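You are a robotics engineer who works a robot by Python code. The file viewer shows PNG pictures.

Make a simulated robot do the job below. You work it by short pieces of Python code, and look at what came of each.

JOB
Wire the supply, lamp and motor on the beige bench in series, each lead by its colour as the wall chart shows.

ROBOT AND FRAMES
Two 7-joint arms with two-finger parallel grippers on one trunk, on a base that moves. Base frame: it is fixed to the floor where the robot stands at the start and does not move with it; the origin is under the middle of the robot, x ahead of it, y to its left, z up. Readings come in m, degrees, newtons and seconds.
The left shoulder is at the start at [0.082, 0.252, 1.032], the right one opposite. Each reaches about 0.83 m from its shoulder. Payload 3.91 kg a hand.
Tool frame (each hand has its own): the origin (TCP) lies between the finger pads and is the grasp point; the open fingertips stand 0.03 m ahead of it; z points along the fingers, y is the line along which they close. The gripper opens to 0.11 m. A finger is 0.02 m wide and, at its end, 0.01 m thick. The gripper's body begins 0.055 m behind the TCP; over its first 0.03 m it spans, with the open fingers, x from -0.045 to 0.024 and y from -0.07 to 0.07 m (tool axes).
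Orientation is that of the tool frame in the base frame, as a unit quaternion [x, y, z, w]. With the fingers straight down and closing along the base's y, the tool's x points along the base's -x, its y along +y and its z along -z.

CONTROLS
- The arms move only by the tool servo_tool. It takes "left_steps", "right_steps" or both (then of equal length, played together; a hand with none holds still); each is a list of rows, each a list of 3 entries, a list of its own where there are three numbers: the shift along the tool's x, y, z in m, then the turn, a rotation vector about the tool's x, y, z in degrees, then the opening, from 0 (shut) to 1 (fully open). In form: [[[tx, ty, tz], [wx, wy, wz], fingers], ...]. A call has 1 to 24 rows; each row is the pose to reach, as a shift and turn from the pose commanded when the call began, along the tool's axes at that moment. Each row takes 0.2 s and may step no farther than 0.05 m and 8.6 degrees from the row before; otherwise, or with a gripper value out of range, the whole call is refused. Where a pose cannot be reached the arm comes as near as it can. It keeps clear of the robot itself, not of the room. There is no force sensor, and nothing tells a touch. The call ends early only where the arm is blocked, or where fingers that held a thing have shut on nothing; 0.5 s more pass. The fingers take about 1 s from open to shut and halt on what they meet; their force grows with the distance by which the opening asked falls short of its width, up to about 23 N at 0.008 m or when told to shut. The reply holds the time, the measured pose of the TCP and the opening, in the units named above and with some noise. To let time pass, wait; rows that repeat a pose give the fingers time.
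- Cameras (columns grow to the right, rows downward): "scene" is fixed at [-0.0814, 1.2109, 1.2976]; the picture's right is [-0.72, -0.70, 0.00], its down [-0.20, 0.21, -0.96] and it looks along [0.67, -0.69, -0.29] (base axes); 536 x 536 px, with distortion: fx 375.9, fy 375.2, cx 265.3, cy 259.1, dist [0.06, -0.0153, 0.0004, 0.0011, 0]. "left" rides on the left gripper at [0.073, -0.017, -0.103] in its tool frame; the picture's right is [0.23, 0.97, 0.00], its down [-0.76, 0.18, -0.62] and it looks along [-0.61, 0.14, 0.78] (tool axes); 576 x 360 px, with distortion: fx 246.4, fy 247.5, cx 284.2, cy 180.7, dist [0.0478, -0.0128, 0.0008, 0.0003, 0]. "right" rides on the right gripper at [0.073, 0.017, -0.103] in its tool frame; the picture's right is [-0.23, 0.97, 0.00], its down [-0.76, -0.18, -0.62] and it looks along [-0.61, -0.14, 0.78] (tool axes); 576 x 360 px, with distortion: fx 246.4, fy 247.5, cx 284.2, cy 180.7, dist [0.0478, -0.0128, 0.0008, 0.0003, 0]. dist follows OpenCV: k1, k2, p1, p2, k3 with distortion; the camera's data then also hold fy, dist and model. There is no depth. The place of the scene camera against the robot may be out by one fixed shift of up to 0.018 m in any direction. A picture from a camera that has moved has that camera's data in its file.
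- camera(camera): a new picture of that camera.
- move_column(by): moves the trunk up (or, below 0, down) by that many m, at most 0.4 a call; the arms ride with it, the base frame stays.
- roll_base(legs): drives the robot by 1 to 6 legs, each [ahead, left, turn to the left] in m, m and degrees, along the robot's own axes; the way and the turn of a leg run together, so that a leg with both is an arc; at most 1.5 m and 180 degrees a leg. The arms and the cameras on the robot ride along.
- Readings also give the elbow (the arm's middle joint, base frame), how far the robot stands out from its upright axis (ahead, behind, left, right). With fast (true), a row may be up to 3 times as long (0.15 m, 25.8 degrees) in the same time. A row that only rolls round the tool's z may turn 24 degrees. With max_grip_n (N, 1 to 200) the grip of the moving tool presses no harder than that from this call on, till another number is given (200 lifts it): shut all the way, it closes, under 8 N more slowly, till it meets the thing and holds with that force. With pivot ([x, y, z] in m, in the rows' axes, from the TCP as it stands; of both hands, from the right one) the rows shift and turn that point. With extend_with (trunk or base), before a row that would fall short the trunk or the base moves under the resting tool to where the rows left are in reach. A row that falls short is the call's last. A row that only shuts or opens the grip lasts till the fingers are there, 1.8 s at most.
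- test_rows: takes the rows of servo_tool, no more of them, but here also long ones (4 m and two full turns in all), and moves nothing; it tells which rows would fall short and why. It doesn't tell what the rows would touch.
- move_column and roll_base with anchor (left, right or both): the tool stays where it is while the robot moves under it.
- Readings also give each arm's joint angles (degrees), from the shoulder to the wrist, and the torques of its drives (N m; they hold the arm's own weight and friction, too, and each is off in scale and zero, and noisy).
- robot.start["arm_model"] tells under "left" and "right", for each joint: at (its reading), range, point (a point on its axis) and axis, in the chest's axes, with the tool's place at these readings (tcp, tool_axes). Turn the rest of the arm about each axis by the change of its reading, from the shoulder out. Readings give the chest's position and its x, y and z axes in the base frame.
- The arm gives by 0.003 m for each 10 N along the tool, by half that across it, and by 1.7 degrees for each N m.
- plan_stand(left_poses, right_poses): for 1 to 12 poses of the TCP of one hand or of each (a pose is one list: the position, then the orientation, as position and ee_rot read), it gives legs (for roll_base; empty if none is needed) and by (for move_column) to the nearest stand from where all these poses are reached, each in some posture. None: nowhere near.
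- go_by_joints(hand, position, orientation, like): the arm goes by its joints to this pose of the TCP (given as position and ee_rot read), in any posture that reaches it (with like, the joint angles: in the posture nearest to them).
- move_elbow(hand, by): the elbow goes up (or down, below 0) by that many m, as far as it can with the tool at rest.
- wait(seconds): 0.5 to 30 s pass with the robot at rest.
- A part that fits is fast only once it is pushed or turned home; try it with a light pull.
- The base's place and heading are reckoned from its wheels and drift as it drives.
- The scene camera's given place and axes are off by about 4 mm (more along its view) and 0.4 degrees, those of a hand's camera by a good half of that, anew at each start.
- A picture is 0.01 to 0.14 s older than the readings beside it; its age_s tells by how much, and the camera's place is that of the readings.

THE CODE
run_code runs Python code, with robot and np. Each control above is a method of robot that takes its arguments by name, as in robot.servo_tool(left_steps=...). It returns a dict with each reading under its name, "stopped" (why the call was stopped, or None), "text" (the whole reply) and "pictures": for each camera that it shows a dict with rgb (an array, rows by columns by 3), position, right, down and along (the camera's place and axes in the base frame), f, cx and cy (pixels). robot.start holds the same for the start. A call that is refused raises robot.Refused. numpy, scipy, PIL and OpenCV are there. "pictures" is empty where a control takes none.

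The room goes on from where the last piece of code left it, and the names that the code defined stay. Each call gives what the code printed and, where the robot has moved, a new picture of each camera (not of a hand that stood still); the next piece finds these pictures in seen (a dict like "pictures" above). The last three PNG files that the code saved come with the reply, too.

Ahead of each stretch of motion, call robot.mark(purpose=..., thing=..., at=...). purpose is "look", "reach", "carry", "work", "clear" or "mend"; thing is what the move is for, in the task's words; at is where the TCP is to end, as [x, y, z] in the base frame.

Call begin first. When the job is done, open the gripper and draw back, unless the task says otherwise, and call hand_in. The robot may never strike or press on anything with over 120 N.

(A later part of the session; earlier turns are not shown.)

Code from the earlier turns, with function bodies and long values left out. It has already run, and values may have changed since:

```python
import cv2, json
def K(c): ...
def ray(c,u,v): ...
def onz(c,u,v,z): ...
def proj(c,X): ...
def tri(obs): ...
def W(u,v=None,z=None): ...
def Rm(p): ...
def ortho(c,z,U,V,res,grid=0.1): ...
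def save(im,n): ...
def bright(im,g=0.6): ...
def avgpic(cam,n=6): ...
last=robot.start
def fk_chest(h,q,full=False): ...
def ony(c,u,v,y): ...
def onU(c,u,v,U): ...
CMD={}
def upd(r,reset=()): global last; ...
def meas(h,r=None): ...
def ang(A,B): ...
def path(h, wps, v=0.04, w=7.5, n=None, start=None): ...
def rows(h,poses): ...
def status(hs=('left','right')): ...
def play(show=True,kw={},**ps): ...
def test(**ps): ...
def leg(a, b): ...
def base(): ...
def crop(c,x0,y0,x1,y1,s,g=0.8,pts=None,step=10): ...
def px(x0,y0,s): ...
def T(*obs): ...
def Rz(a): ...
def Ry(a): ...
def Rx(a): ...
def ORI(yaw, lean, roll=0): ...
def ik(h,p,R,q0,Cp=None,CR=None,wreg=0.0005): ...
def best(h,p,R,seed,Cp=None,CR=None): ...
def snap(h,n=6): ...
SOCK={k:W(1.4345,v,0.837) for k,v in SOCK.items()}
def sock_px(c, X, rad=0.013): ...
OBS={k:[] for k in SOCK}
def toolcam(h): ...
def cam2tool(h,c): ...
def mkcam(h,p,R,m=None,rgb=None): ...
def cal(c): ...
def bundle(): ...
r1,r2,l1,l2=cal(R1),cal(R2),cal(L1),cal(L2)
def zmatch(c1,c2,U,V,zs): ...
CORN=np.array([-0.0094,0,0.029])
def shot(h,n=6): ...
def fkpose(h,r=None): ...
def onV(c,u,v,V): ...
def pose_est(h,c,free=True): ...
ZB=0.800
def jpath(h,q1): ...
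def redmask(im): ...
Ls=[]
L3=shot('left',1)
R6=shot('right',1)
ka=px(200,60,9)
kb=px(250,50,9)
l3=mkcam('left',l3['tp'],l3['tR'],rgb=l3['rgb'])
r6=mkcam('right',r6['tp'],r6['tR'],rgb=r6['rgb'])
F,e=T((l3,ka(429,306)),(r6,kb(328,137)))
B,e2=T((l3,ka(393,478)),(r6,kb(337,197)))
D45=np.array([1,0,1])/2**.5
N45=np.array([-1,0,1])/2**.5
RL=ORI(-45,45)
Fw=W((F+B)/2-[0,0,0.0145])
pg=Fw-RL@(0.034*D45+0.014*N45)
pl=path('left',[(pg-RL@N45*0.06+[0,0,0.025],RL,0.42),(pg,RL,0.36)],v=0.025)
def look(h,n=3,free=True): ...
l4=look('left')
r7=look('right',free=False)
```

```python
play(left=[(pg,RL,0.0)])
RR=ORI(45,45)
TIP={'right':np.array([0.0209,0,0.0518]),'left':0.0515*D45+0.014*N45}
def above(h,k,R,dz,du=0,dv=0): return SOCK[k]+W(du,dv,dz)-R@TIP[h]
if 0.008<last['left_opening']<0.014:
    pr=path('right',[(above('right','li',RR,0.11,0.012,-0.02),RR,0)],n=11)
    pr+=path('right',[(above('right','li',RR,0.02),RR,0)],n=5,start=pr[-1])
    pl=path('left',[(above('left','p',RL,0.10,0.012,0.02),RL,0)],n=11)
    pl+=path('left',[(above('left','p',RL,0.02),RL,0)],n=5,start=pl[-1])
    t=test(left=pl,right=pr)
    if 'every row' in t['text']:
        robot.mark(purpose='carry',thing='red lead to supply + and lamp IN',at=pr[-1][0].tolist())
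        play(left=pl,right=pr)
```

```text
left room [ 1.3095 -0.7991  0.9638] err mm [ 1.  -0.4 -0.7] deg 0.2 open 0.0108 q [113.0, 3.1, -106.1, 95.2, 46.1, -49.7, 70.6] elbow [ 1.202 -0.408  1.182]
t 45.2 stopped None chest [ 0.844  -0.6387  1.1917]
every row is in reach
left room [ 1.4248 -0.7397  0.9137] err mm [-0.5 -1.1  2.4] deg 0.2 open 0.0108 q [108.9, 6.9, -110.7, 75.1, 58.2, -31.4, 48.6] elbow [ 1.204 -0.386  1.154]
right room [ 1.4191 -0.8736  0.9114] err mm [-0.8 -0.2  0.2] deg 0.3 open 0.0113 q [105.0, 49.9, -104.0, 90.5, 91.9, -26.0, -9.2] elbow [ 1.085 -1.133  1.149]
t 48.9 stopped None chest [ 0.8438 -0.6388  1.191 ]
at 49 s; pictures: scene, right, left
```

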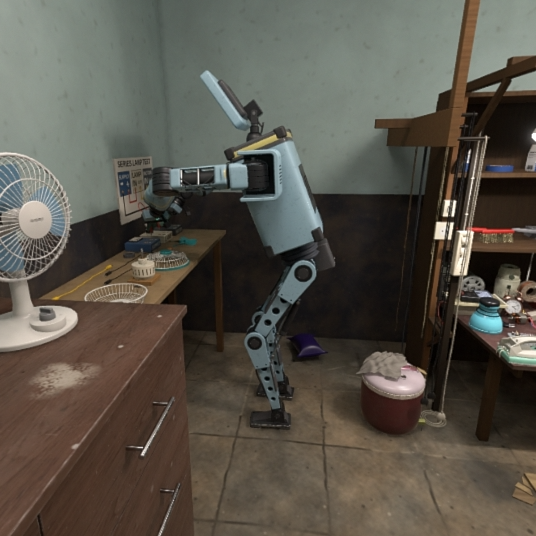

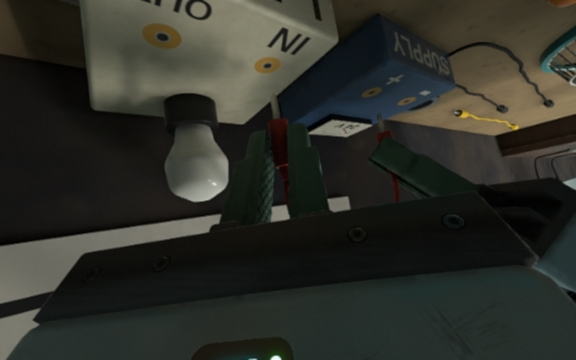

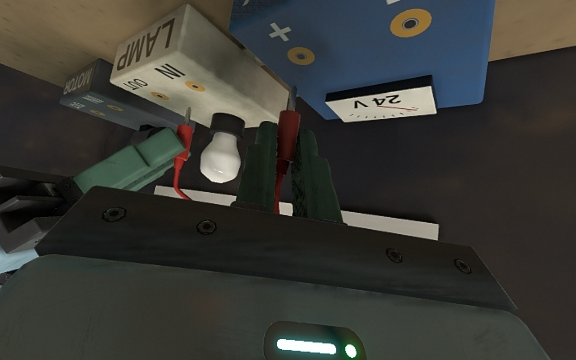

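```python
def side(c,X,hw=0.018,z0=-0.008,z1=0.075,res=0.0001,g=0.55,draw=True):
    # upright plane through X that faces the camera; returns picture and its horizontal axis
    f=X-c['position'];f[2]=0;f/=np.linalg.norm(f);lat=np.array([f[1],-f[0],0])
    ss=np.arange(-hw,hw,res);zz=np.arange(z1,z0,-res);ZZ,SS=np.meshgrid(zz,ss,indexing='ij')
    Pn=X+SS.ravel()[:,None]*lat+ZZ.ravel()[:,None]*np.array([0,0,1.])
    R=np.array([c['right'],c['down'],c['along']]);Y=(Pn-c['position'])@R.T
    x=Y[:,0]/Y[:,2];y=Y[:,1]/Y[:,2];r2=x*x+y*y;k1,k2,p1,p2,_=c['dist'];ff=1+k1*r2+k2*r2*r2
    u=(x*ff+2*p1*x*y+p2*(r2+2*x*x))*c['f']+c['cx'];v=(y*ff+p1*(r2+2*y*y)+2*p2*x*y)*c['fy']+c['cy']
    im=cv2.remap(np.ascontiguousarray(c['rgb']),u.reshape(ZZ.shape).astype(np.float32),v.reshape(ZZ.shape).astype(np.float32),cv2.INTER_CUBIC)
    im=np.clip(255*(im/max(np.percentile(im,99.7),60))**(g+0.15),0,255).astype(np.uint8)
    if draw:
        ov=im.copy()
        for s in (-0.006,0,0.006): cv2.line(ov,(int(round((s+hw)/res)),0),(int(round((s+hw)/res)),im.shape[0]),(0,255,255) if s==0 else (255,255,255),1)
        for z in np.arange(0,z1,0.01): cv2.line(ov,(0,int(round((z1-z)/res))),(im.shape[1],int(round((z1-z)/res))),(255,255,255),1)
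        im=cv2.addWeighted(im,0.6,ov,0.4,0)
        for z in np.arange(0,z1,0.01): cv2.putText(im,'%d'%round(z*1000),(2,int((z1-z)/res)-2),0,0.4,(255,255,0),1)
    return im,lat
def sides(pairs,name='a.png',find=True,**kw):
    global LAT
    ims=[];LAT=[]
    for c,k in pairs:
        X=SOCK[k]
        if find:
            try:
                uv,x,rr=sock_px(c,SOCK[k]);ok=np.linalg.norm(W(x)-X)<0.015 and 0.0078<rr<0.0098
            except Exception: ok=False;x=Rm(X);rr=0
            print(c['hand'],k,'seen-model mm',((x-Rm(X))*1000).round(1),round(rr,4),ok)
            if ok: X=W(x);c.setdefault('socks',{})[k]=uv
        im,lat=side(c,X,**kw);cv2.putText(im,c['hand']+' '+k,(40,14),0,0.5,(255,255,0),1);ims.append(im);LAT.append(lat)
    save(np.hstack(ims),name)
def solve2(i,j,si,sj): return np.r_[np.linalg.solve(np.array([LAT[i][:2],LAT[j][:2]]),[si,sj]),0]
l5=look('left');r8=look('right')
sides([(l5,'p'),(r8,'p'),(l5,'li'),(r8,'li')])
S=avgpic('scene',3);save(crop(S,110,150,230,280,8,0.7),'b.png')
```

```text
left p seen-model mm [ 2.2 -1.1  0. ] 0.0084 True
right p seen-model mm [1.4 1.2 0. ] 0.0087 True
left li seen-model mm [ 2.3 -2.6  0. ] 0.0086 True
right li seen-model mm [1.6 0.3 0. ] 0.0082 True
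at 49 s; pictures: a.png, b.png
```

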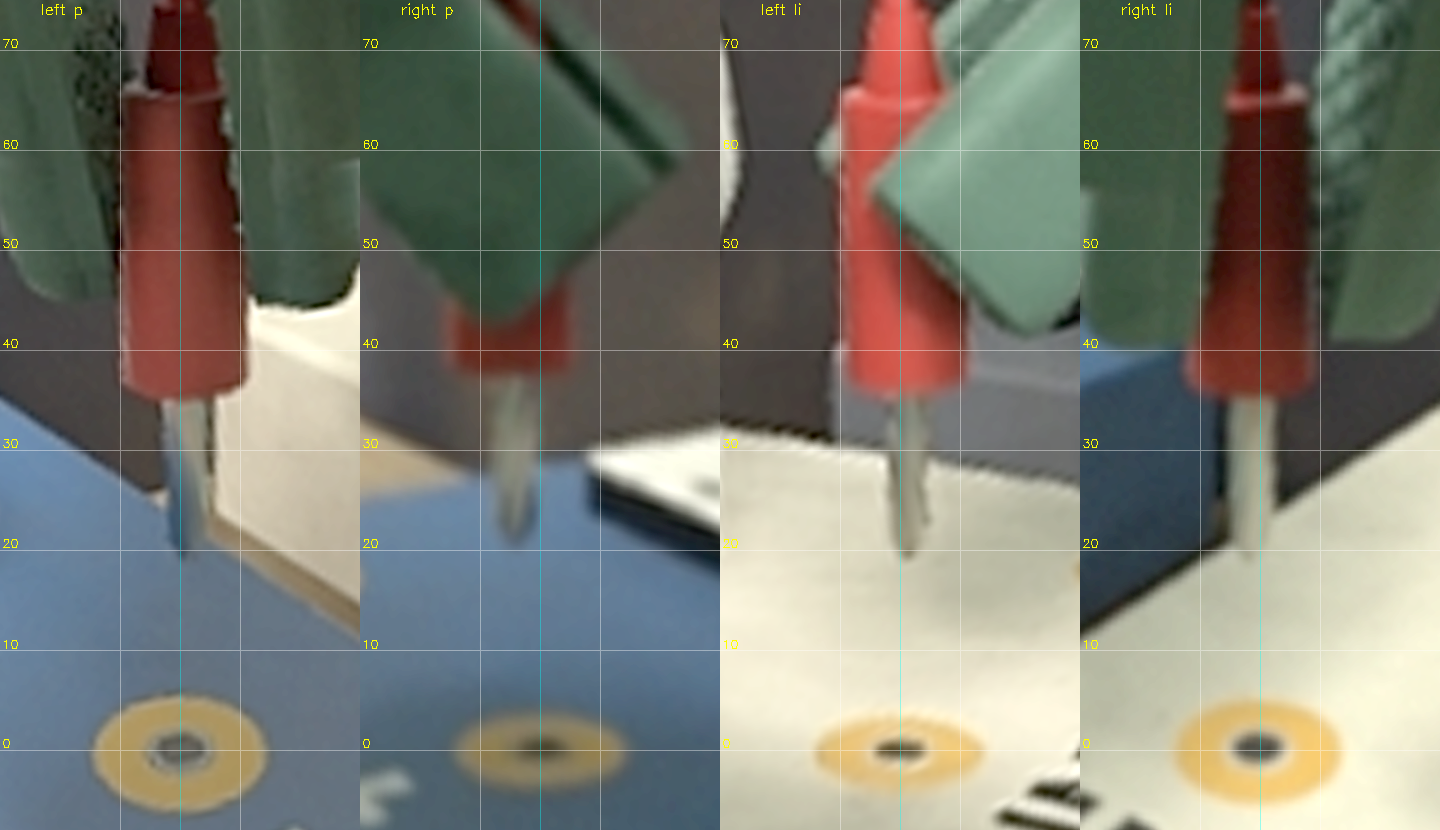

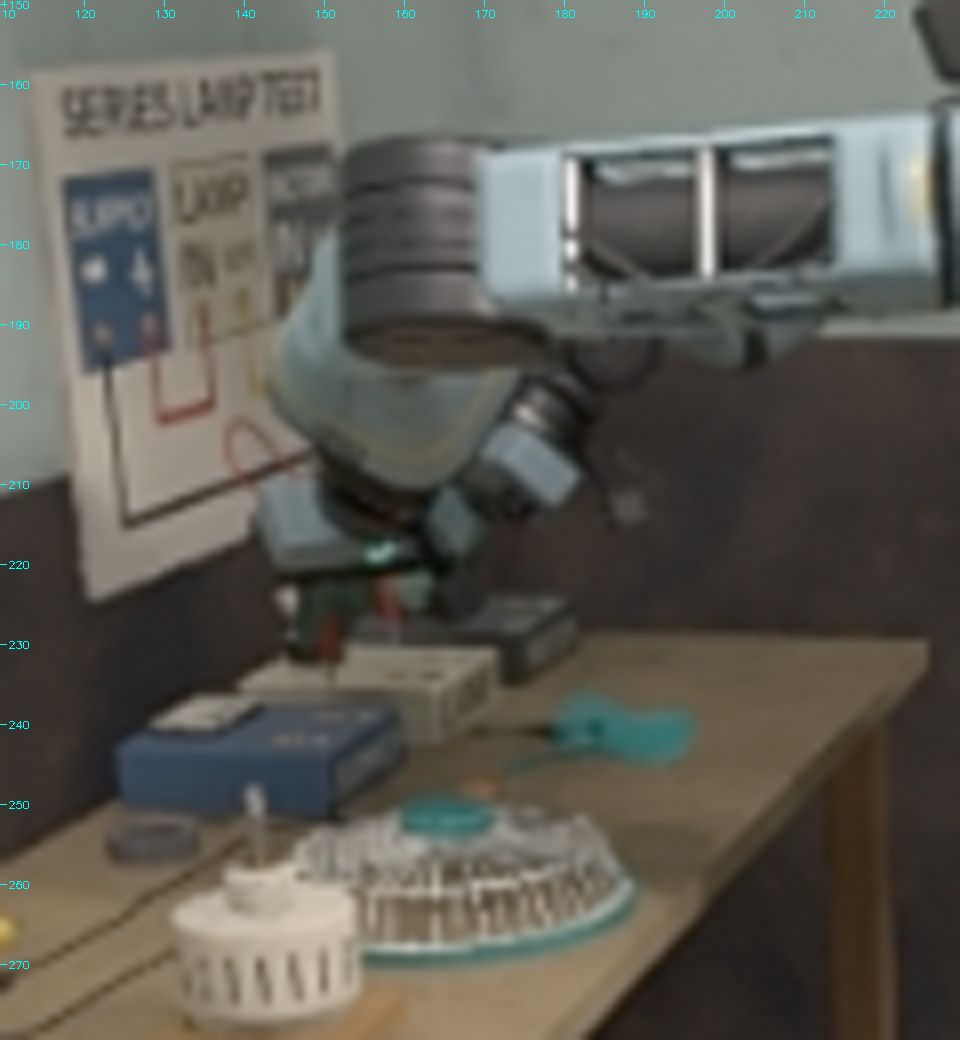

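```python
dl=-solve2(0,1,0.0006,-0.0026);dr=-solve2(2,3,0.0008,-0.0008);print(Rm(dl),Rm(dr))
def rel(h,d,n,g=None): return path(h,[(CMD[h][0]+np.array(d),None,g)],n=n)
robot.mark(purpose='work',thing='red lead into supply + and lamp IN',at=(CMD['right'][0]+dr-[0,0,0.036]).tolist())
play(left=rel('left',dl+[0,0,-0.0165],3),right=rel('right',dr+[0,0,-0.016],3))
print(last['left_joint torques'],last['right_joint torques'])
l6=look('left');r9=look('right')
sides([(l6,'p'),(r9,'p'),(l6,'li'),(r9,'li')],z1=0.055)
```

```text
[ 0.0024 -0.0011  0.    ] [ 0.001  -0.0002  0.    ]
left room [ 1.4288 -0.7386  0.8946] err mm [ 1.2  1.  -0.2] deg 0.2 open 0.0108 q [106.7, 5.7, -111.0, 72.0, 57.7, -29.9, 47.5] elbow [ 1.197 -0.39   1.145]
right room [ 1.4209 -0.8743  0.8964] err mm [ 0.  -0.7  1.2] deg 0.2 open 0.0113 q [102.9, 49.1, -103.6, 88.6, 92.5, -24.8, -11.1] elbow [ 1.086 -1.129  1.14 ]
t 50.0 stopped None chest [ 0.8439 -0.6388  1.191 ]
[19.63, -0.42, 7.65, 0.07, -0.38, 0.51, -0.03] [16.66, 1.84, 8.15, 1.46, 0.04, 0.73, 0.02]
left p seen-model mm [ 2.6 -1.9  0. ] 0.0089 True
right p seen-model mm [2.9 4.1 0. ] 0.0093 True
left li seen-model mm [ 1.5 -2.9  0. ] 0.0087 True
right li seen-model mm [2.4 1.9 0. ] 0.0084 True
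at 50 s; pictures: scene, right, left, a.png
```

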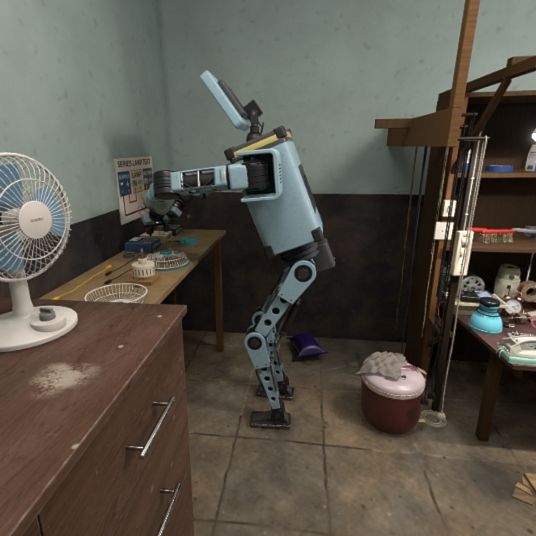

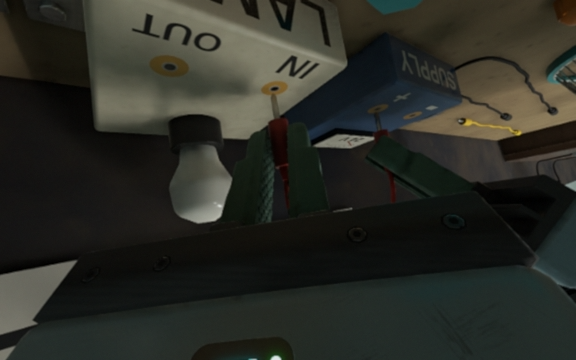

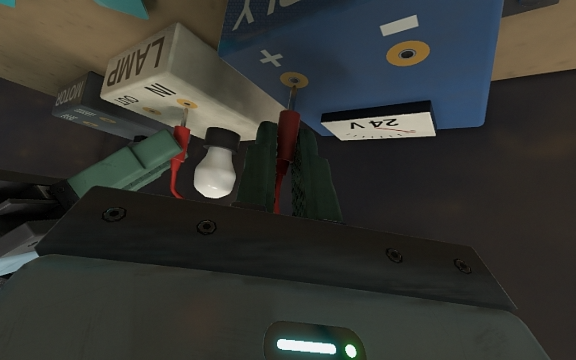

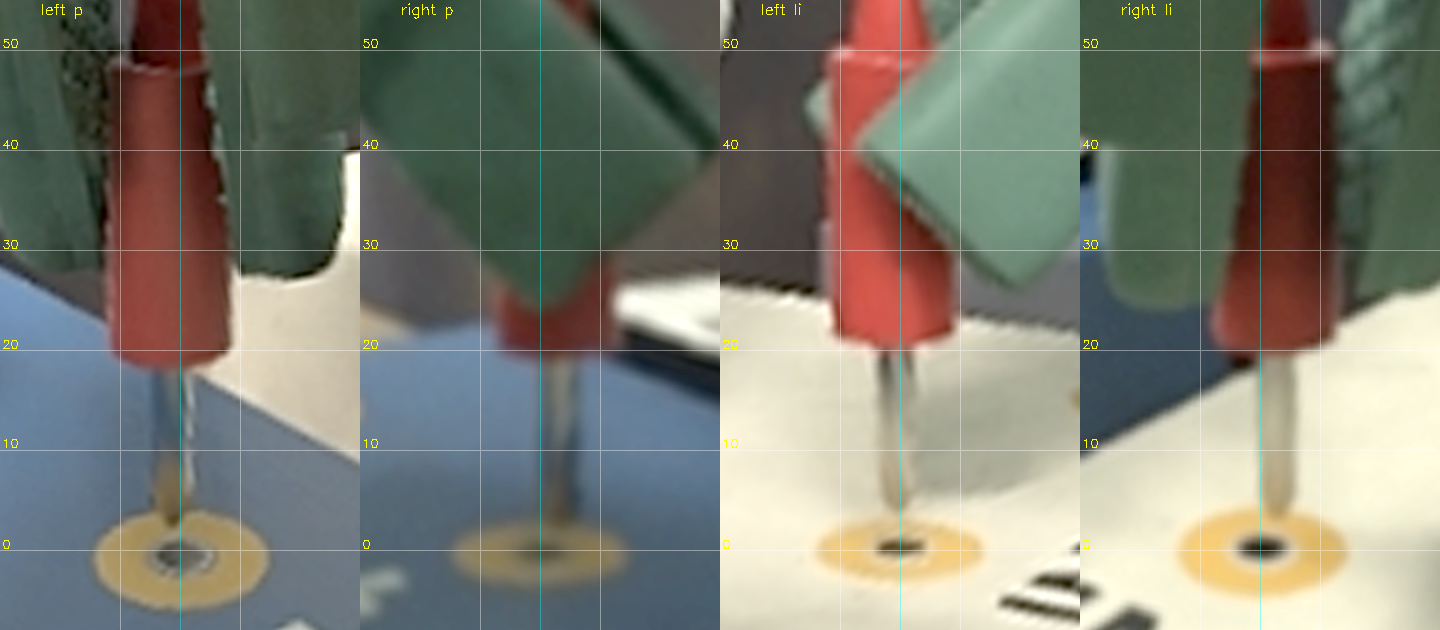

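```python
dl=-0.8*solve2(0,1,-0.0008,0.0018);dr=-0.8*solve2(2,3,-0.0002,0.0015);print(Rm(dl),Rm(dr))
def seq(h,ds,g=None): return [(CMD[h][0]+np.array(d),CMD[h][1],CMD[h][2] if g is None else g) for d in ds]
Z=np.array([0,0,1.])
play(left=seq('left',[dl-0.001*Z,dl-0.004*Z,dl-0.008*Z]),right=seq('right',[dr-0.001*Z,dr-0.005*Z,dr-0.009*Z]))
print(last['left_joint torques'],last['right_joint torques'])
l6=look('left');r9=look('right')
sides([(l6,'p'),(r9,'p'),(l6,'li'),(r9,'li')],z1=0.055)
```

```text
[-0.0015  0.0003  0.    ] [-0.0007  0.001   0.    ]
left room [ 1.4271 -0.7394  0.8864] err mm [ 0.9 -0.1 -0.4] deg 0.3 open 0.0108 q [105.7, 5.7, -111.0, 71.7, 56.6, -29.7, 47.9] elbow [ 1.201 -0.391  1.139]
right room [ 1.4196 -0.8724  0.8866] err mm [-0.5  0.2  0.4] deg 0.2 open 0.0113 q [102.0, 48.5, -103.8, 88.0, 91.9, -24.2, -10.9] elbow [ 1.089 -1.131  1.133]
t 51.1 stopped None chest [ 0.8433 -0.6388  1.191 ]
[18.89, -1.12, 7.36, -0.82, -0.29, 0.62, -0.06] [16.42, 0.26, 7.76, 1.03, 0.09, 0.72, 0.11]
left p seen-model mm [ 2.4 -1.4  0. ] 0.0085 True
right p seen-model mm [0.5 1.1 0. ] 0.0091 True
left li seen-model mm [ 1.4 -1.7  0. ] 0.0076 False
right li seen-model mm [-0.6  0.8  0. ] 0.007 False
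at 51 s; pictures: scene, right, left, a.png
```

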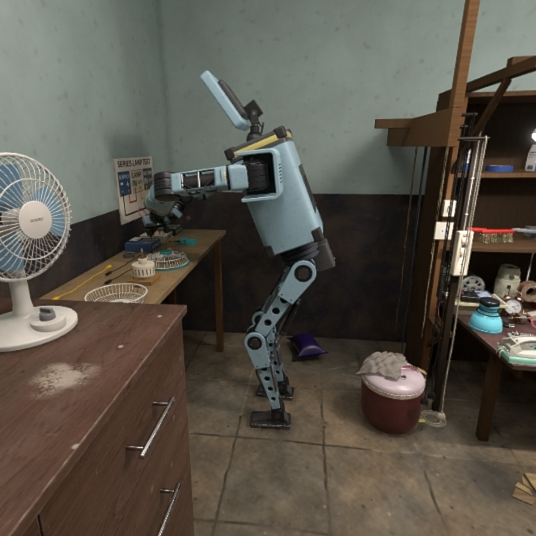

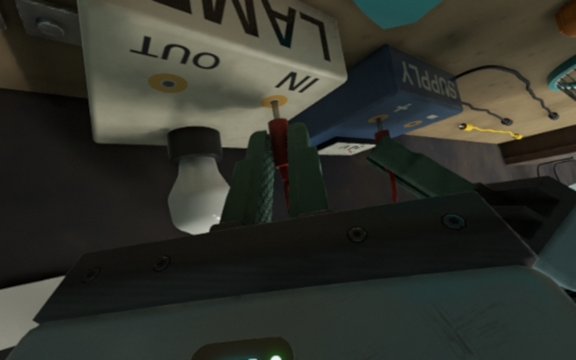

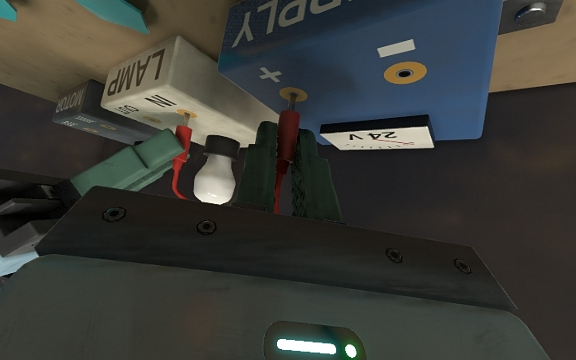

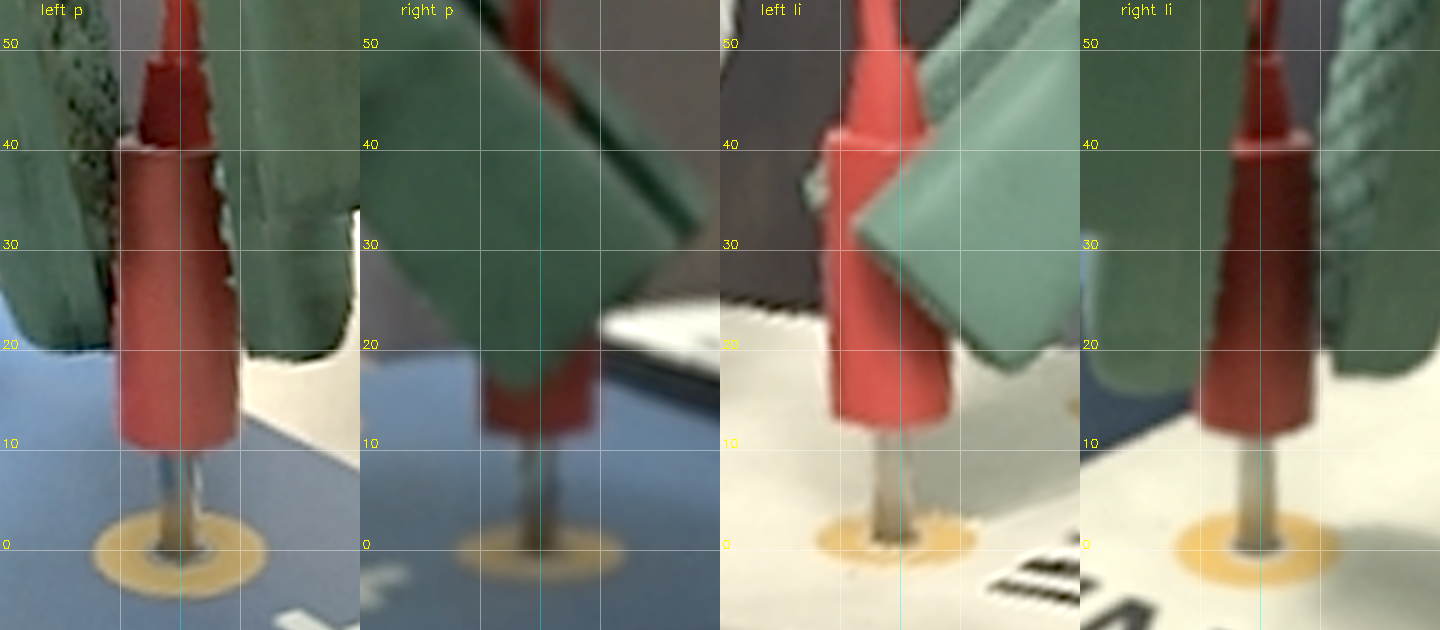

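```python
def force(h,t0,r=None):
    r=r or last;q=np.array(r[h+'_joint angles'],float);CR=np.array(r['chest axes']).T
    def tp(q):
        p,R=fk_chest(h,q);return CR@(p+R@[0,0,0.025])
    J=np.array([(tp(q+np.eye(7)[i]*0.01)-tp(q))/np.radians(0.01) for i in range(7)])
    w=1/np.array([1,1,.5,.5,.15,.15,.15])
    return Rm(np.linalg.lstsq(J*w[:,None],(np.array(r[h+'_joint torques'])-t0)*w,rcond=None)[0]).round(1)
T0={h:np.array(last[h+'_joint torques']) for h in CMD}
play(left=seq('left',[-d*Z for d in (0.004,0.008,0.012,0.0145)]),right=seq('right',[-d*Z for d in (0.004,0.009,0.013,0.0155)]))
for h in CMD: print(h,force(h,T0[h]))
l6=look('left',free=False);r9=look('right',free=False)
sides([(l6,'p'),(r9,'p'),(l6,'li'),(r9,'li')],z1=0.045,find=False)
```

```text
left room [ 1.4263 -0.7386  0.8773] err mm [0.1 0.8 5. ] deg 0.4 open 0.0108 q [104.2, 5.5, -110.7, 70.7, 54.5, -29.0, 48.5] elbow [ 1.196 -0.393  1.13 ]
right room [ 1.4194 -0.8732  0.8777] err mm [-0.8 -0.6  7. ] deg 0.7 open 0.0113 q [100.0, 48.3, -103.0, 86.9, 92.7, -22.6, -12.9] elbow [ 1.088 -1.128  1.128]
t 52.1 stopped None chest [ 0.8425 -0.6401  1.1911]
left [-5.6  3.7 -4.4]
right [ 0.2  0.3 -8.5]
at 52 s; pictures: scene, right, left, a.png
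```

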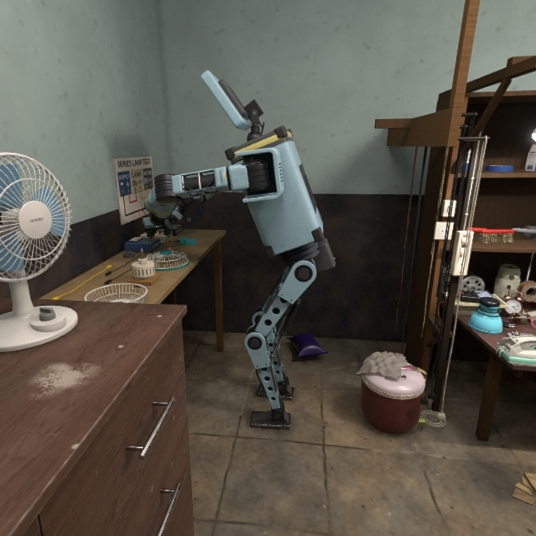

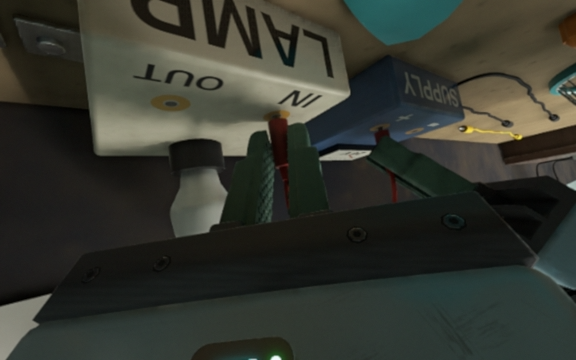

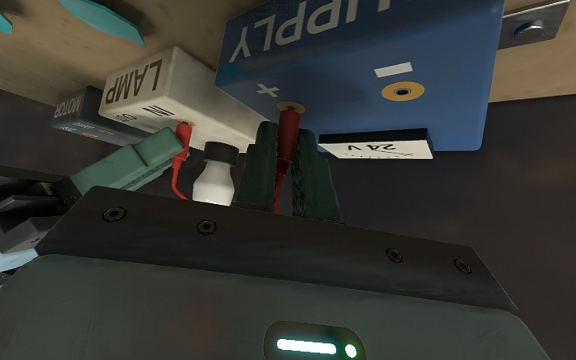

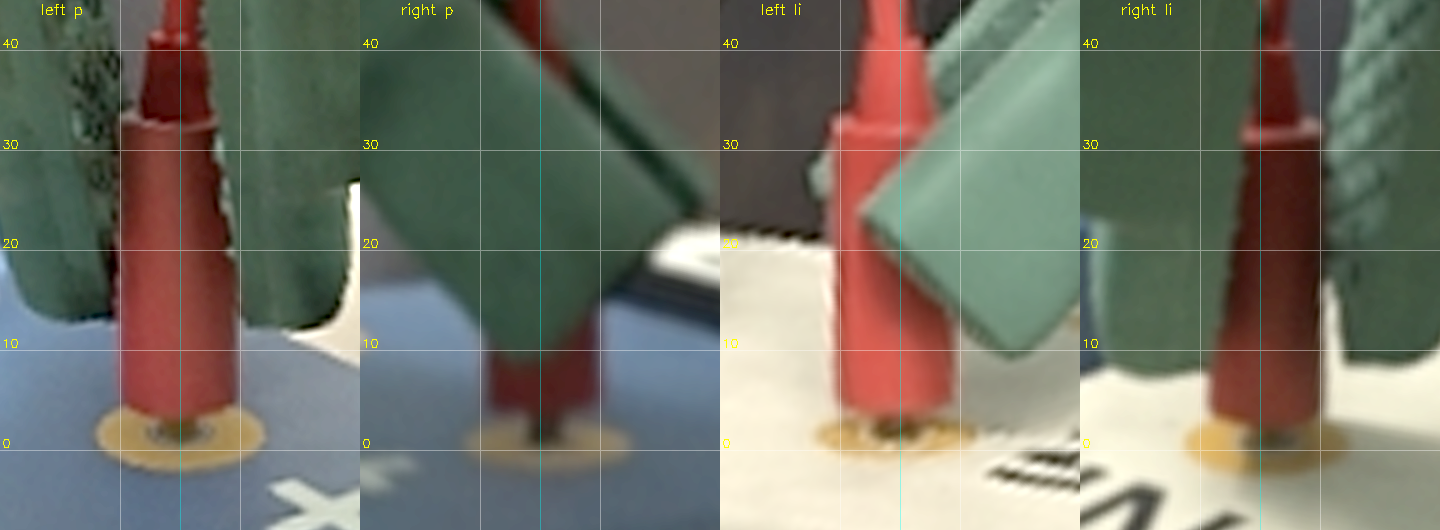

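```python
def play(show=True,kw={},tol=0.012,**ps):
    n=len(next(iter(ps.values())));nc=int(np.ceil(n/24));k=int(np.ceil(n/nc))
    for i in range(0,n,k):
        r=robot.servo_tool(**{h+'_steps':rows(h,p[i:i+k]) for h,p in ps.items()},**kw)
        upd(r)
        for h,p in ps.items(): CMD[h]=list(p[i:i+k][-1])
        bad=r['stopped'] or any(np.linalg.norm(meas(h)[0]-CMD[h][0])>tol or ang(meas(h)[1],CMD[h][1])>5 for h in ps)
        if bad:
            print('!!',r['text']);status(ps.keys());upd(r,ps.keys());return False
    if show: status(ps.keys())
    return True
play(tol=0.02,left=seq('left',[-d*Z for d in (0.003,0.006)]),right=seq('right',[-d*Z for d in (0.003,0.005)]))
for h in CMD: print(h,force(h,T0[h]))
l6=look('left',free=False);r9=look('right',free=False)
sides([(l6,'p'),(r9,'p'),(l6,'li'),(r9,'li')],z1=0.045,find=False)
```

```text
left room [ 1.4265 -0.7395  0.8742] err mm [ 0.3 -0.1  7.9] deg 0.5 open 0.0108 q [103.6, 5.2, -110.7, 70.1, 54.0, -29.0, 48.6] elbow [ 1.197 -0.395  1.123]
right room [ 1.4197 -0.8735  0.8738] err mm [-0.5 -0.8  8.1] deg 0.7 open 0.0113 q [99.6, 48.0, -103.0, 86.4, 92.8, -22.5, -13.3] elbow [ 1.088 -1.124  1.127]
t 52.8 stopped None chest [ 0.842 -0.64   1.191]
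left [-3.8 -1.  -9.2]
right [ 2.5  2.1 -9.6]
at 53 s; pictures: scene, right, left, a.png
```

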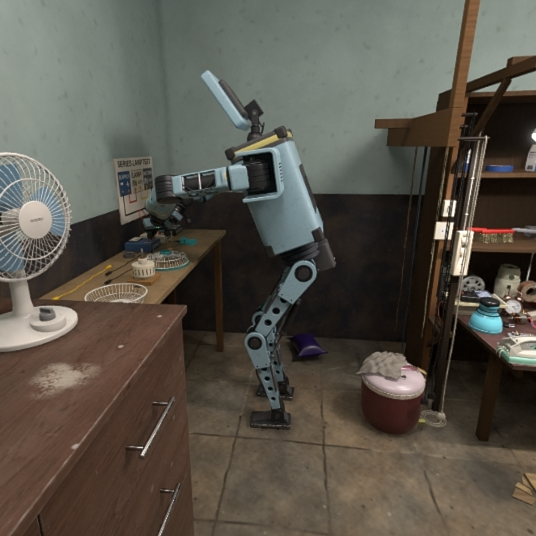

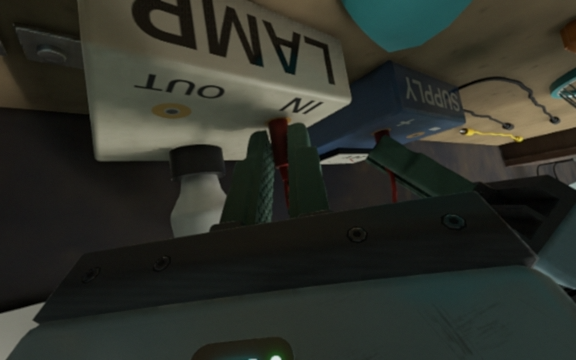

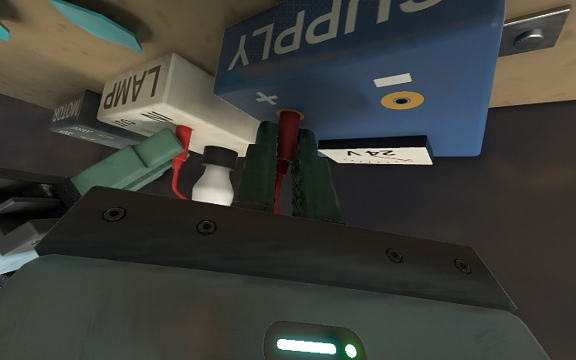

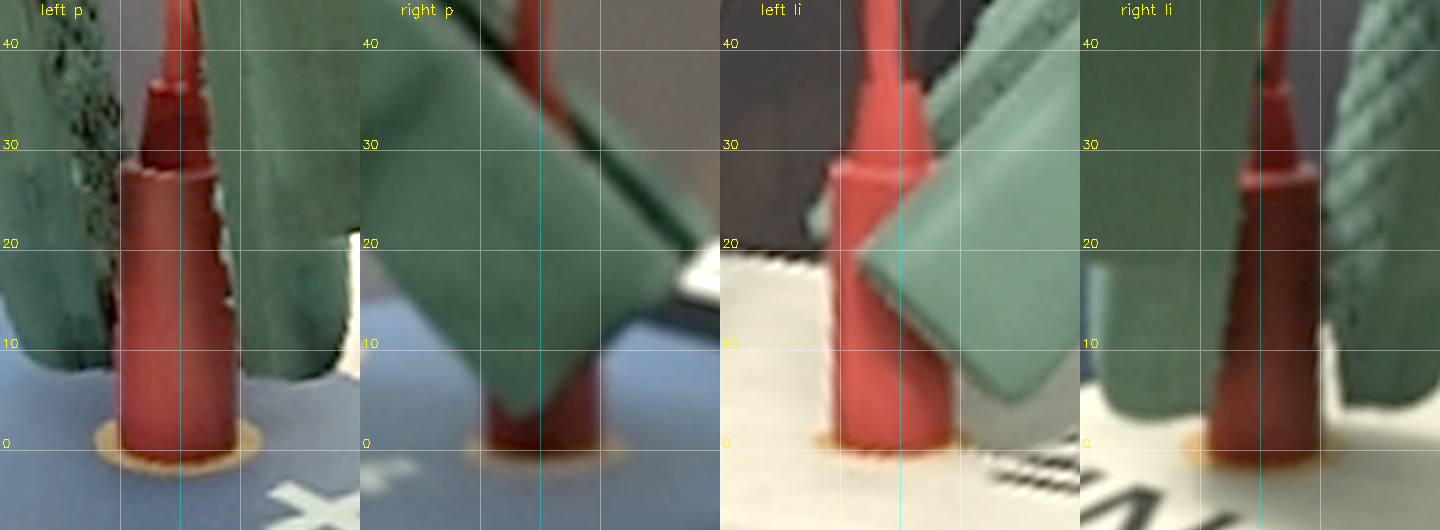

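```python
robot.mark(purpose='work',thing='red lead, light pull on both plugs',at=meas('right')[0].tolist())
play(tol=0.02,left=seq('left',[d*Z for d in (0.006,0.011)]),right=seq('right',[d*Z for d in (0.006,0.011)]))
for h in CMD: print(h,force(h,T0[h]))
l6=look('left',free=False);r9=look('right',free=False)
sides([(l6,'p'),(r9,'p'),(l6,'li'),(r9,'li')],z1=0.045,find=False)
```

```text
left room [ 1.4271 -0.7405  0.8746] err mm [ 0.9 -1.2 -2.7] deg 0.7 open 0.0108 q [104.3, 5.4, -110.7, 70.7, 55.8, -29.6, 47.5] elbow [ 1.199 -0.395  1.127]
right room [ 1.4216 -0.8738  0.8734] err mm [ 1.4 -1.2 -3.3] deg 0.3 open 0.0113 q [100.3, 48.1, -103.0, 87.0, 92.2, -23.9, -12.1] elbow [ 1.087 -1.125  1.126]
t 53.6 stopped None chest [ 0.8458 -0.6408  1.1894]
left [-2.6  2.8 10.8]
right [-0.9 -1.7  8.9]
at 54 s; pictures: scene, a.png
```

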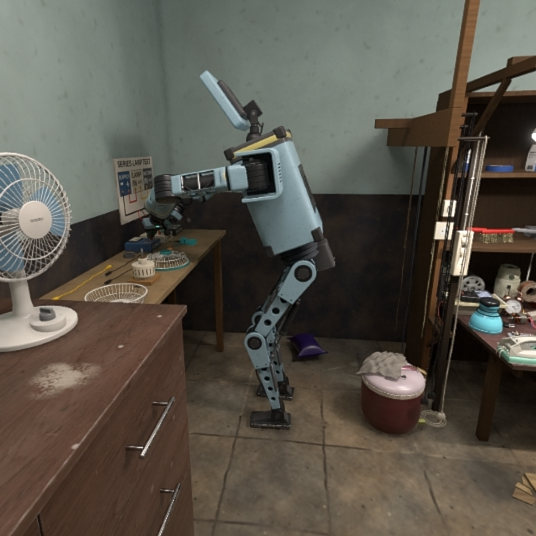

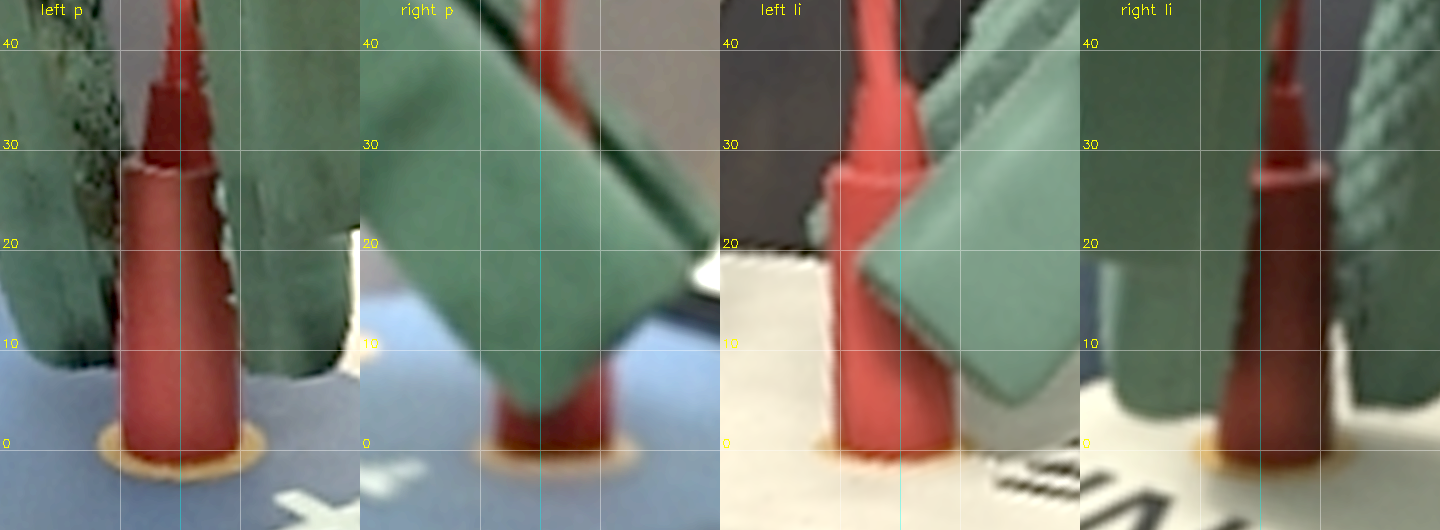

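```python
tl=mkcam('left',np.zeros(3),np.eye(3))
def onx(c,u,v,x):
    o,d=ray(c,u,v); return o+d*(x-o[0])/d[0]
print(onz(tl,91,187,-0.055),onz(tl,470,245,-0.055),onx(tl,35,247,0.02),onx(tl,514,309,0.02),onx(tl,20,268,0.024),onx(tl,510,318,0.024))
for u,v in [(220,176),(401,150)]: print('chart bottom',onU(l3,u,v,1.54),onU(l3,u,v,1.55))
print(T((l3,(401,150)),(r1,(515,188))),T((l3,(401,150)),(l4,(527,188))))
sh=W(0.10,-0.03,0);Cp2=np.array(last['chest position'])+sh
for h,n,p,R in [('left','Y2',(1.47,-0.085,0.828),ORI(-84,-45)),('left','high',(1.32,-0.66,1.25),ORI(-65,5)),('left','lo',(1.42,-0.91,0.87),ORI(-30,45)),('right','take',(1.33,-0.72,0.96),ORI(55,45)),('right','mi',(1.43,-1.04,0.87),ORI(55,45))]:
    print(h,n,*best(h,W(p),R,last[h+'_joint angles'],Cp2))
def release(h,g=0.30,back=0.06):
    p,R=meas(h)[0],CMD[h][1];p=np.r_[CMD[h][0][:2],p[2]]
    a=[(p,R,g),(p,R,g)]
    return a+path(h,[(p-R[:,2]*back,R,g)],n=3,start=a[-1])
pl0=release('left');pr0=release('right')
pl1=path('left',[(W(1.35,-0.60,1.02),ORI(-52,25),0.3),(W(1.34,-0.30,1.05),ORI(-72,-15),0.3),(W(1.33,-0.09,1.01),ORI(-82,-38),0.3)],start=pl0[-1])
pr1=path('right',[(W(1.30,-0.90,0.98),ORI(48,45),0.35),(W(1.19,-0.78,1.02),ORI(55,42),0.4)],start=pr0[-1],n=len(pl1))
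print(len(pl1));t=test(left=pl0+pl1,right=pr0+pr1)
```

```text
[ 0.0199 -0.0564 -0.055 ] [ 0.0212  0.056  -0.055 ] [ 0.02   -0.0561 -0.0736] [ 0.02    0.0568 -0.074 ] [ 0.024  -0.0524 -0.0802] [ 0.024   0.0481 -0.0788]
chart bottom [ 1.54   -1.1027  0.9375] [ 1.55   -1.1152  0.933 ]
chart bottom [ 1.54   -0.6757  0.9283] [ 1.55   -0.6774  0.9236]
(array([ 1.5421, -0.677 ,  0.9251]), [0.0022, 0.0022]) (array([ 1.549 , -0.6771,  0.924 ]), [0.0002, 0.0002])
left Y2 [ 86.  48. -85.  56.  41. -86. -64.] 0.0 [ 1.2  -0.2   1.08]
left high [142.  17. -82.  93. 119. -99.  18.] 0.0 [ 1.25 -0.36  1.35]
left lo [ 81. -15. -86.  67.  20. -64.  62.] 0.0 [ 1.24 -0.54  1.02]
right take [ 80.  41. -73. 131.  47. -61.  31.] 0.0 [ 1.18 -1.13  1.05]
right mi [ 56.  65. -47.  92. 104. -48. -52.] 0.001 [ 1.06 -1.22  1.06]
18
every row is in reach
at 54 s; pictures: scene
```

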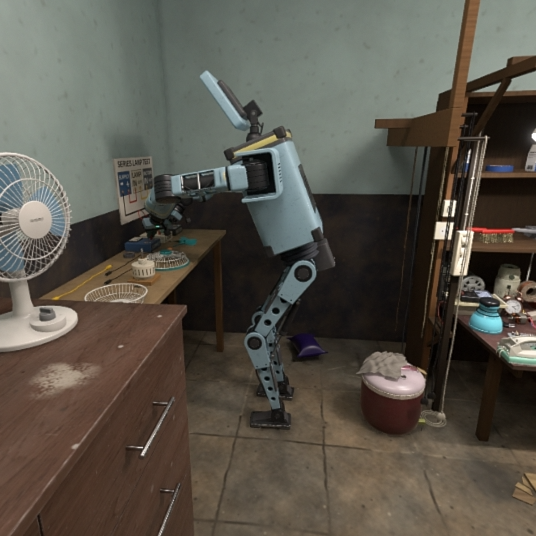

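```python
pr1=path('right',[(W(1.30,-0.90,0.98),ORI(48,45),0.35),(W(1.19,-0.80,1.02),ORI(55,42),0.4)],start=pr0[-1],n=len(pl1))
robot.mark(purpose='clear',thing='red lead',at=pr0[-1][0].tolist())
if play(left=pl0,right=pr0):
    la=look('left');ra=look('right')
    robot.mark(purpose='reach',thing='yellow lead',at=W(1.472,-0.088,0.828).tolist())
    if play(left=pl1,right=pr1):
        b0=base();r=robot.roll_base(legs=[leg(b0,(b0[0]+0.10,b0[1]-0.03,b0[2]))]);upd(r,('left','right'));print(base());status()
    save(np.vstack([bright(la['rgb'],0.8),bright(ra['rgb'],0.8)]),'a.png')
```

```text
left room [ 1.397  -0.7109  0.916 ] err mm [ 0.7 -1.6 -1. ] deg 0.3 open 0.0331 q [108.6, 13.7, -109.1, 86.6, 50.1, -35.7, 54.8] elbow [ 1.198 -0.345  1.156]
right room [ 1.3914 -0.9029  0.9154] err mm [ 1.2 -0.2 -0.4] deg 0.3 open 0.033 q [104.6, 56.8, -103.6, 96.3, 91.9, -26.3, -11.4] elbow [ 1.055 -1.159  1.154]
t 55.1 stopped None chest [ 0.8441 -0.6394  1.1918]
left room [ 1.3295 -0.0888  1.0095] err mm [-0.5  1.2 -0.5] deg 0.2 open 0.0331 q [135.0, 58.4, -129.0, 85.0, 72.0, -93.3, -56.0] elbow [ 1.061 -0.121  1.244]
right room [ 1.1893 -0.7987  1.0196] err mm [-0.7  1.3 -0.4] deg 0.3 open 0.0424 q [117.0, 66.8, -101.2, 142.7, 68.0, -45.7, 27.8] elbow [ 1.005 -1.191  1.194]
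t 59.2 stopped None chest [ 0.8435 -0.6389  1.1915]
(np.float64(0.9114069629015776), np.float64(-0.667414240164624), -1.7999999999999972)
left room [ 1.4323 -0.1204  1.0099] err mm [0. 0. 0.] deg 0.0 open 0.0331 q [135.1, 58.4, -129.0, 85.2, 72.0, -93.4, -55.8] elbow [ 1.162 -0.152  1.245]
right room [ 1.2893 -0.8296  1.0188] err mm [0. 0. 0.] deg 0.0 open 0.0424 q [117.0, 66.8, -101.3, 142.6, 68.1, -45.6, 27.7] elbow [ 1.105 -1.22   1.191]
t 60.9 stopped None chest [ 0.945  -0.6682  1.1914]
at 61 s; pictures: scene, right, left, a.png
```

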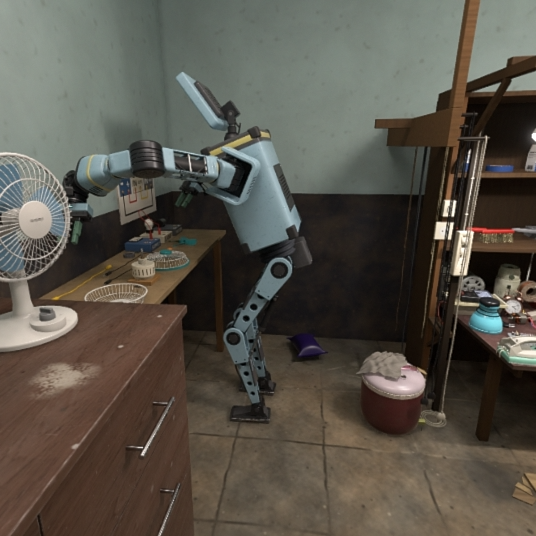

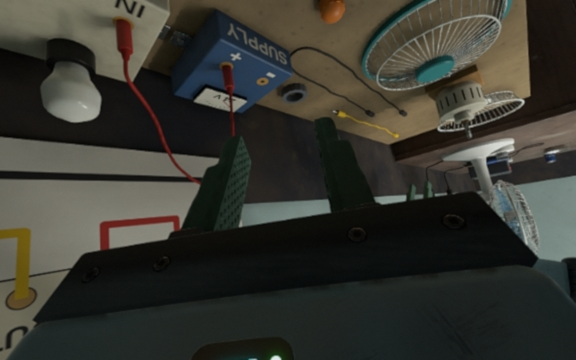

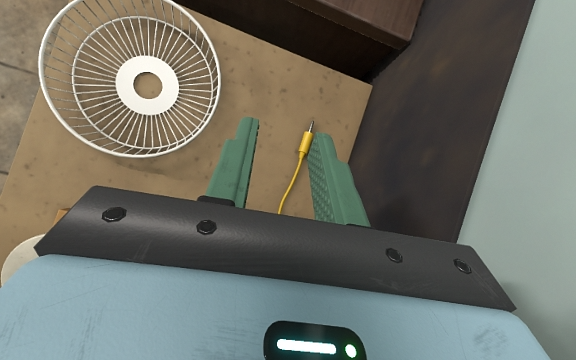

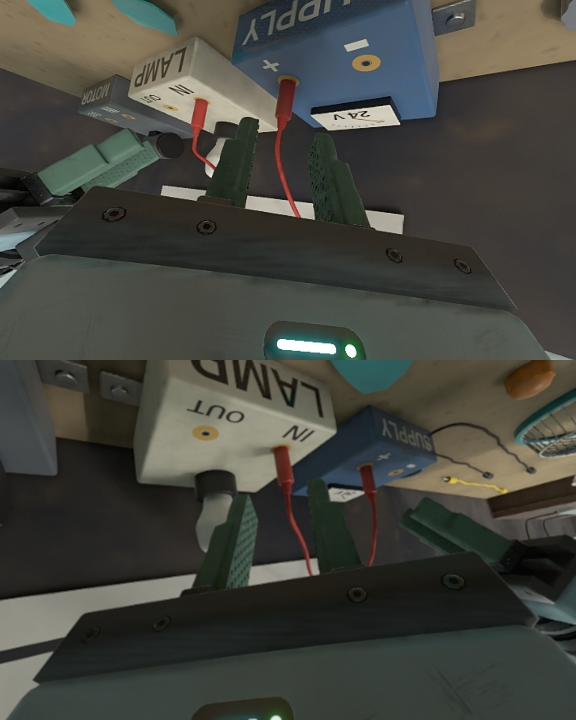

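```python
for c in (l5,r8):
    for k,uv in c['socks'].items(): OBS[k].append((c['raw'],uv))
for c,ks in ((l5,['m','lo']),(r8,['lo']),(l4,['m','p']),(la,['m']),(ra,['lo'])):
    for k in ks:
        uv,x,rr=sock_px(c,SOCK[k]);print(k,x,round(rr,4))
        if 0.008<rr<0.0094: OBS[k].append((c['raw'],uv))
xb=bundle()
l7=look('left');r10=look('right')
print(sock_px(r10,SOCK['m']),Rm(SOCK['m']))
save(bright(ortho(l7,ZB+0.006,(1.40,1.57),(-0.20,0.05),0.0002,0.01),0.9),'c.png')
```

```text
m [ 1.4373 -0.689   0.8398] 0.0084
lo [ 1.4368 -0.9196  0.8398] 0.0078
lo [ 1.4368 -0.9175  0.8398] 0.0083
m [ 1.4371 -0.688   0.8398] 0.0085
p [ 1.4372 -0.7485  0.8398] 0.0085
m [ 1.4367 -0.6894  0.8398] 0.0083
lo [ 1.4371 -0.9172  0.8398] 0.0083
cost 31.666956156563202 dof 66
L [-0.0005 -0.0001 -0.0027 -0.0016  0.0006 -0.0009] R [-0.0015  0.0022  0.0002  0.0008  0.0014 -0.0012]
row [ 1.4352 -0.6886  0.8406  0.0011  0.0598  0.1693] [0.0005 0.0004 0.0006 0.0017 0.0001 0.0003] finger [0.0094 0.0555 0.0283] [0.0001 0.0003 0.0009]
[[ 0.0003 -0.0001  0.0007  0.0005 -0.0002  0.0001]
 [ 0.0003  0.0001  0.0002  0.0001 -0.0005  0.0006]
 [ 0.0001  0.0001  0.0001  0.0001 -0.0002  0.0003]
 [-0.0001  0.0005 -0.0001  0.0008  0.0005  0.0007]
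 [-0.0001 -0.0005 -0.0006  0.0002  0.0005 -0.0004]
 [ 0.0003 -0.0003 -0.0012 -0.0012  0.0003 -0.0005]
 [-0.0007  0.0002 -0.0009 -0.0001  0.0004  0.0002]
 [ 0.0003 -0.0004 -0.0002 -0.0011 -0.0006 -0.0007]
 [ 0.0002 -0.0007  0.0011 -0.0002 -0.0001 -0.0002]
 [-0.0005  0.0008  0.0008  0.0005 -0.      0.0003]
 [ 0.      0.0003  0.0002  0.0003 -0.0003  0.0005]]
(array([262.1775,  81.119 ]), array([ 1.4351, -0.689 ,  0.8406]), np.float64(0.008773828290700015)) [ 1.4352 -0.6886  0.8406]
at 61 s; pictures: c.png
```

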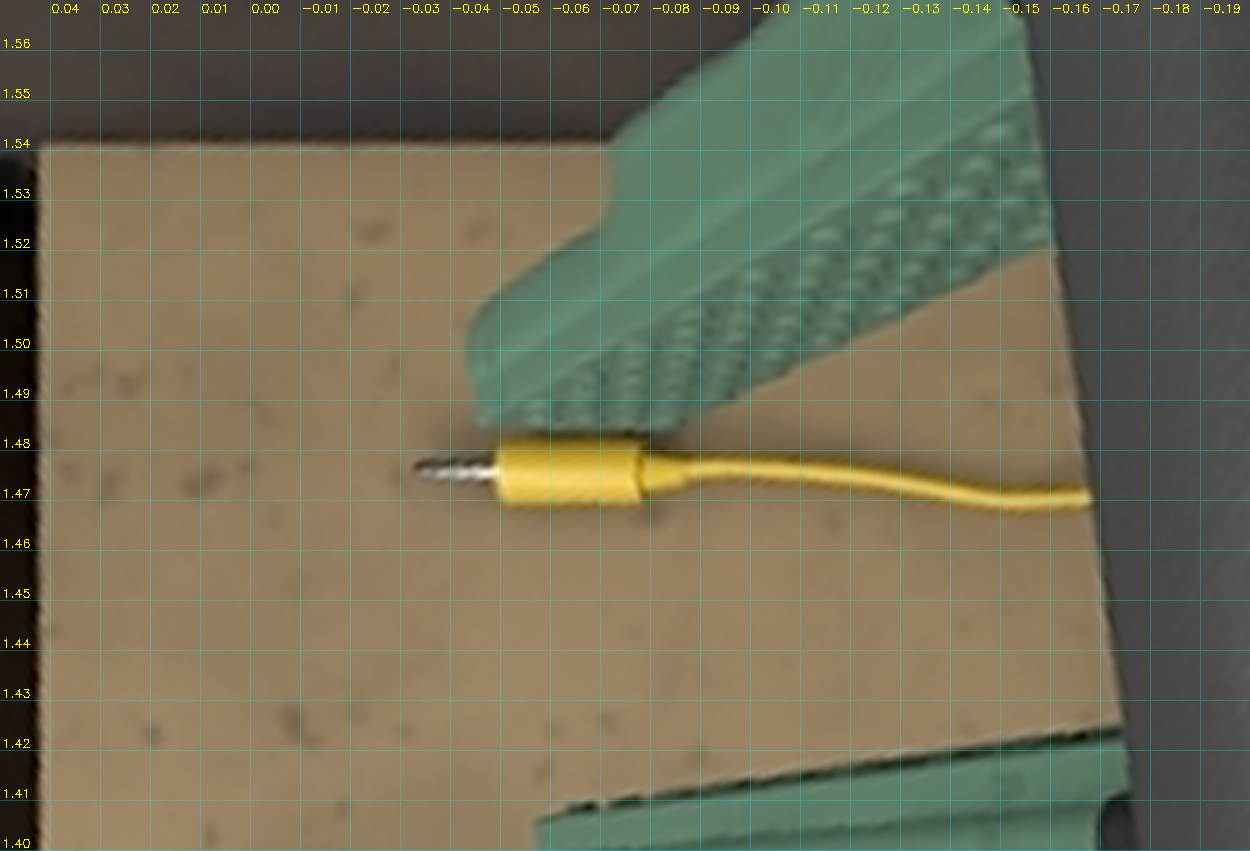

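```python
Rp=ORI(-83,-45)
pt=W(1.4755,-0.0685,ZB+0.001)-Rp@CORN
pl=path('left',[(pt+0.03*Z-W(0.002,0,0),Rp,0.29)],v=0.03)
pl+=path('left',[(pt,Rp,0.27)],n=3,start=pl[-1])
t=test(left=pl)
if 'every row' in t['text']:
    play(left=pl);print(last['left_joint torques'])
    l8=look('left')
    save(crop(l8,230,80,340,200,8,0.8,pts=[W(1.4757,-0.0495,0.806),W(1.4755,-0.078,0.806)]),'a.png')
```

```text
every row is in reach
left room [ 1.4769 -0.0824  0.8288] err mm [-0.3 -0.1  0.6] deg 0.2 open 0.0301 q [102.2, 42.4, -122.7, 50.6, 65.6, -74.3, -57.1] elbow [ 1.233 -0.216  1.123]
t 63.3 stopped None chest [ 0.945  -0.6688  1.1919]
[15.56, 1.06, 4.3, -1.39, 0.06, 0.24, -0.01]
at 63 s; pictures: scene, left, a.png
```

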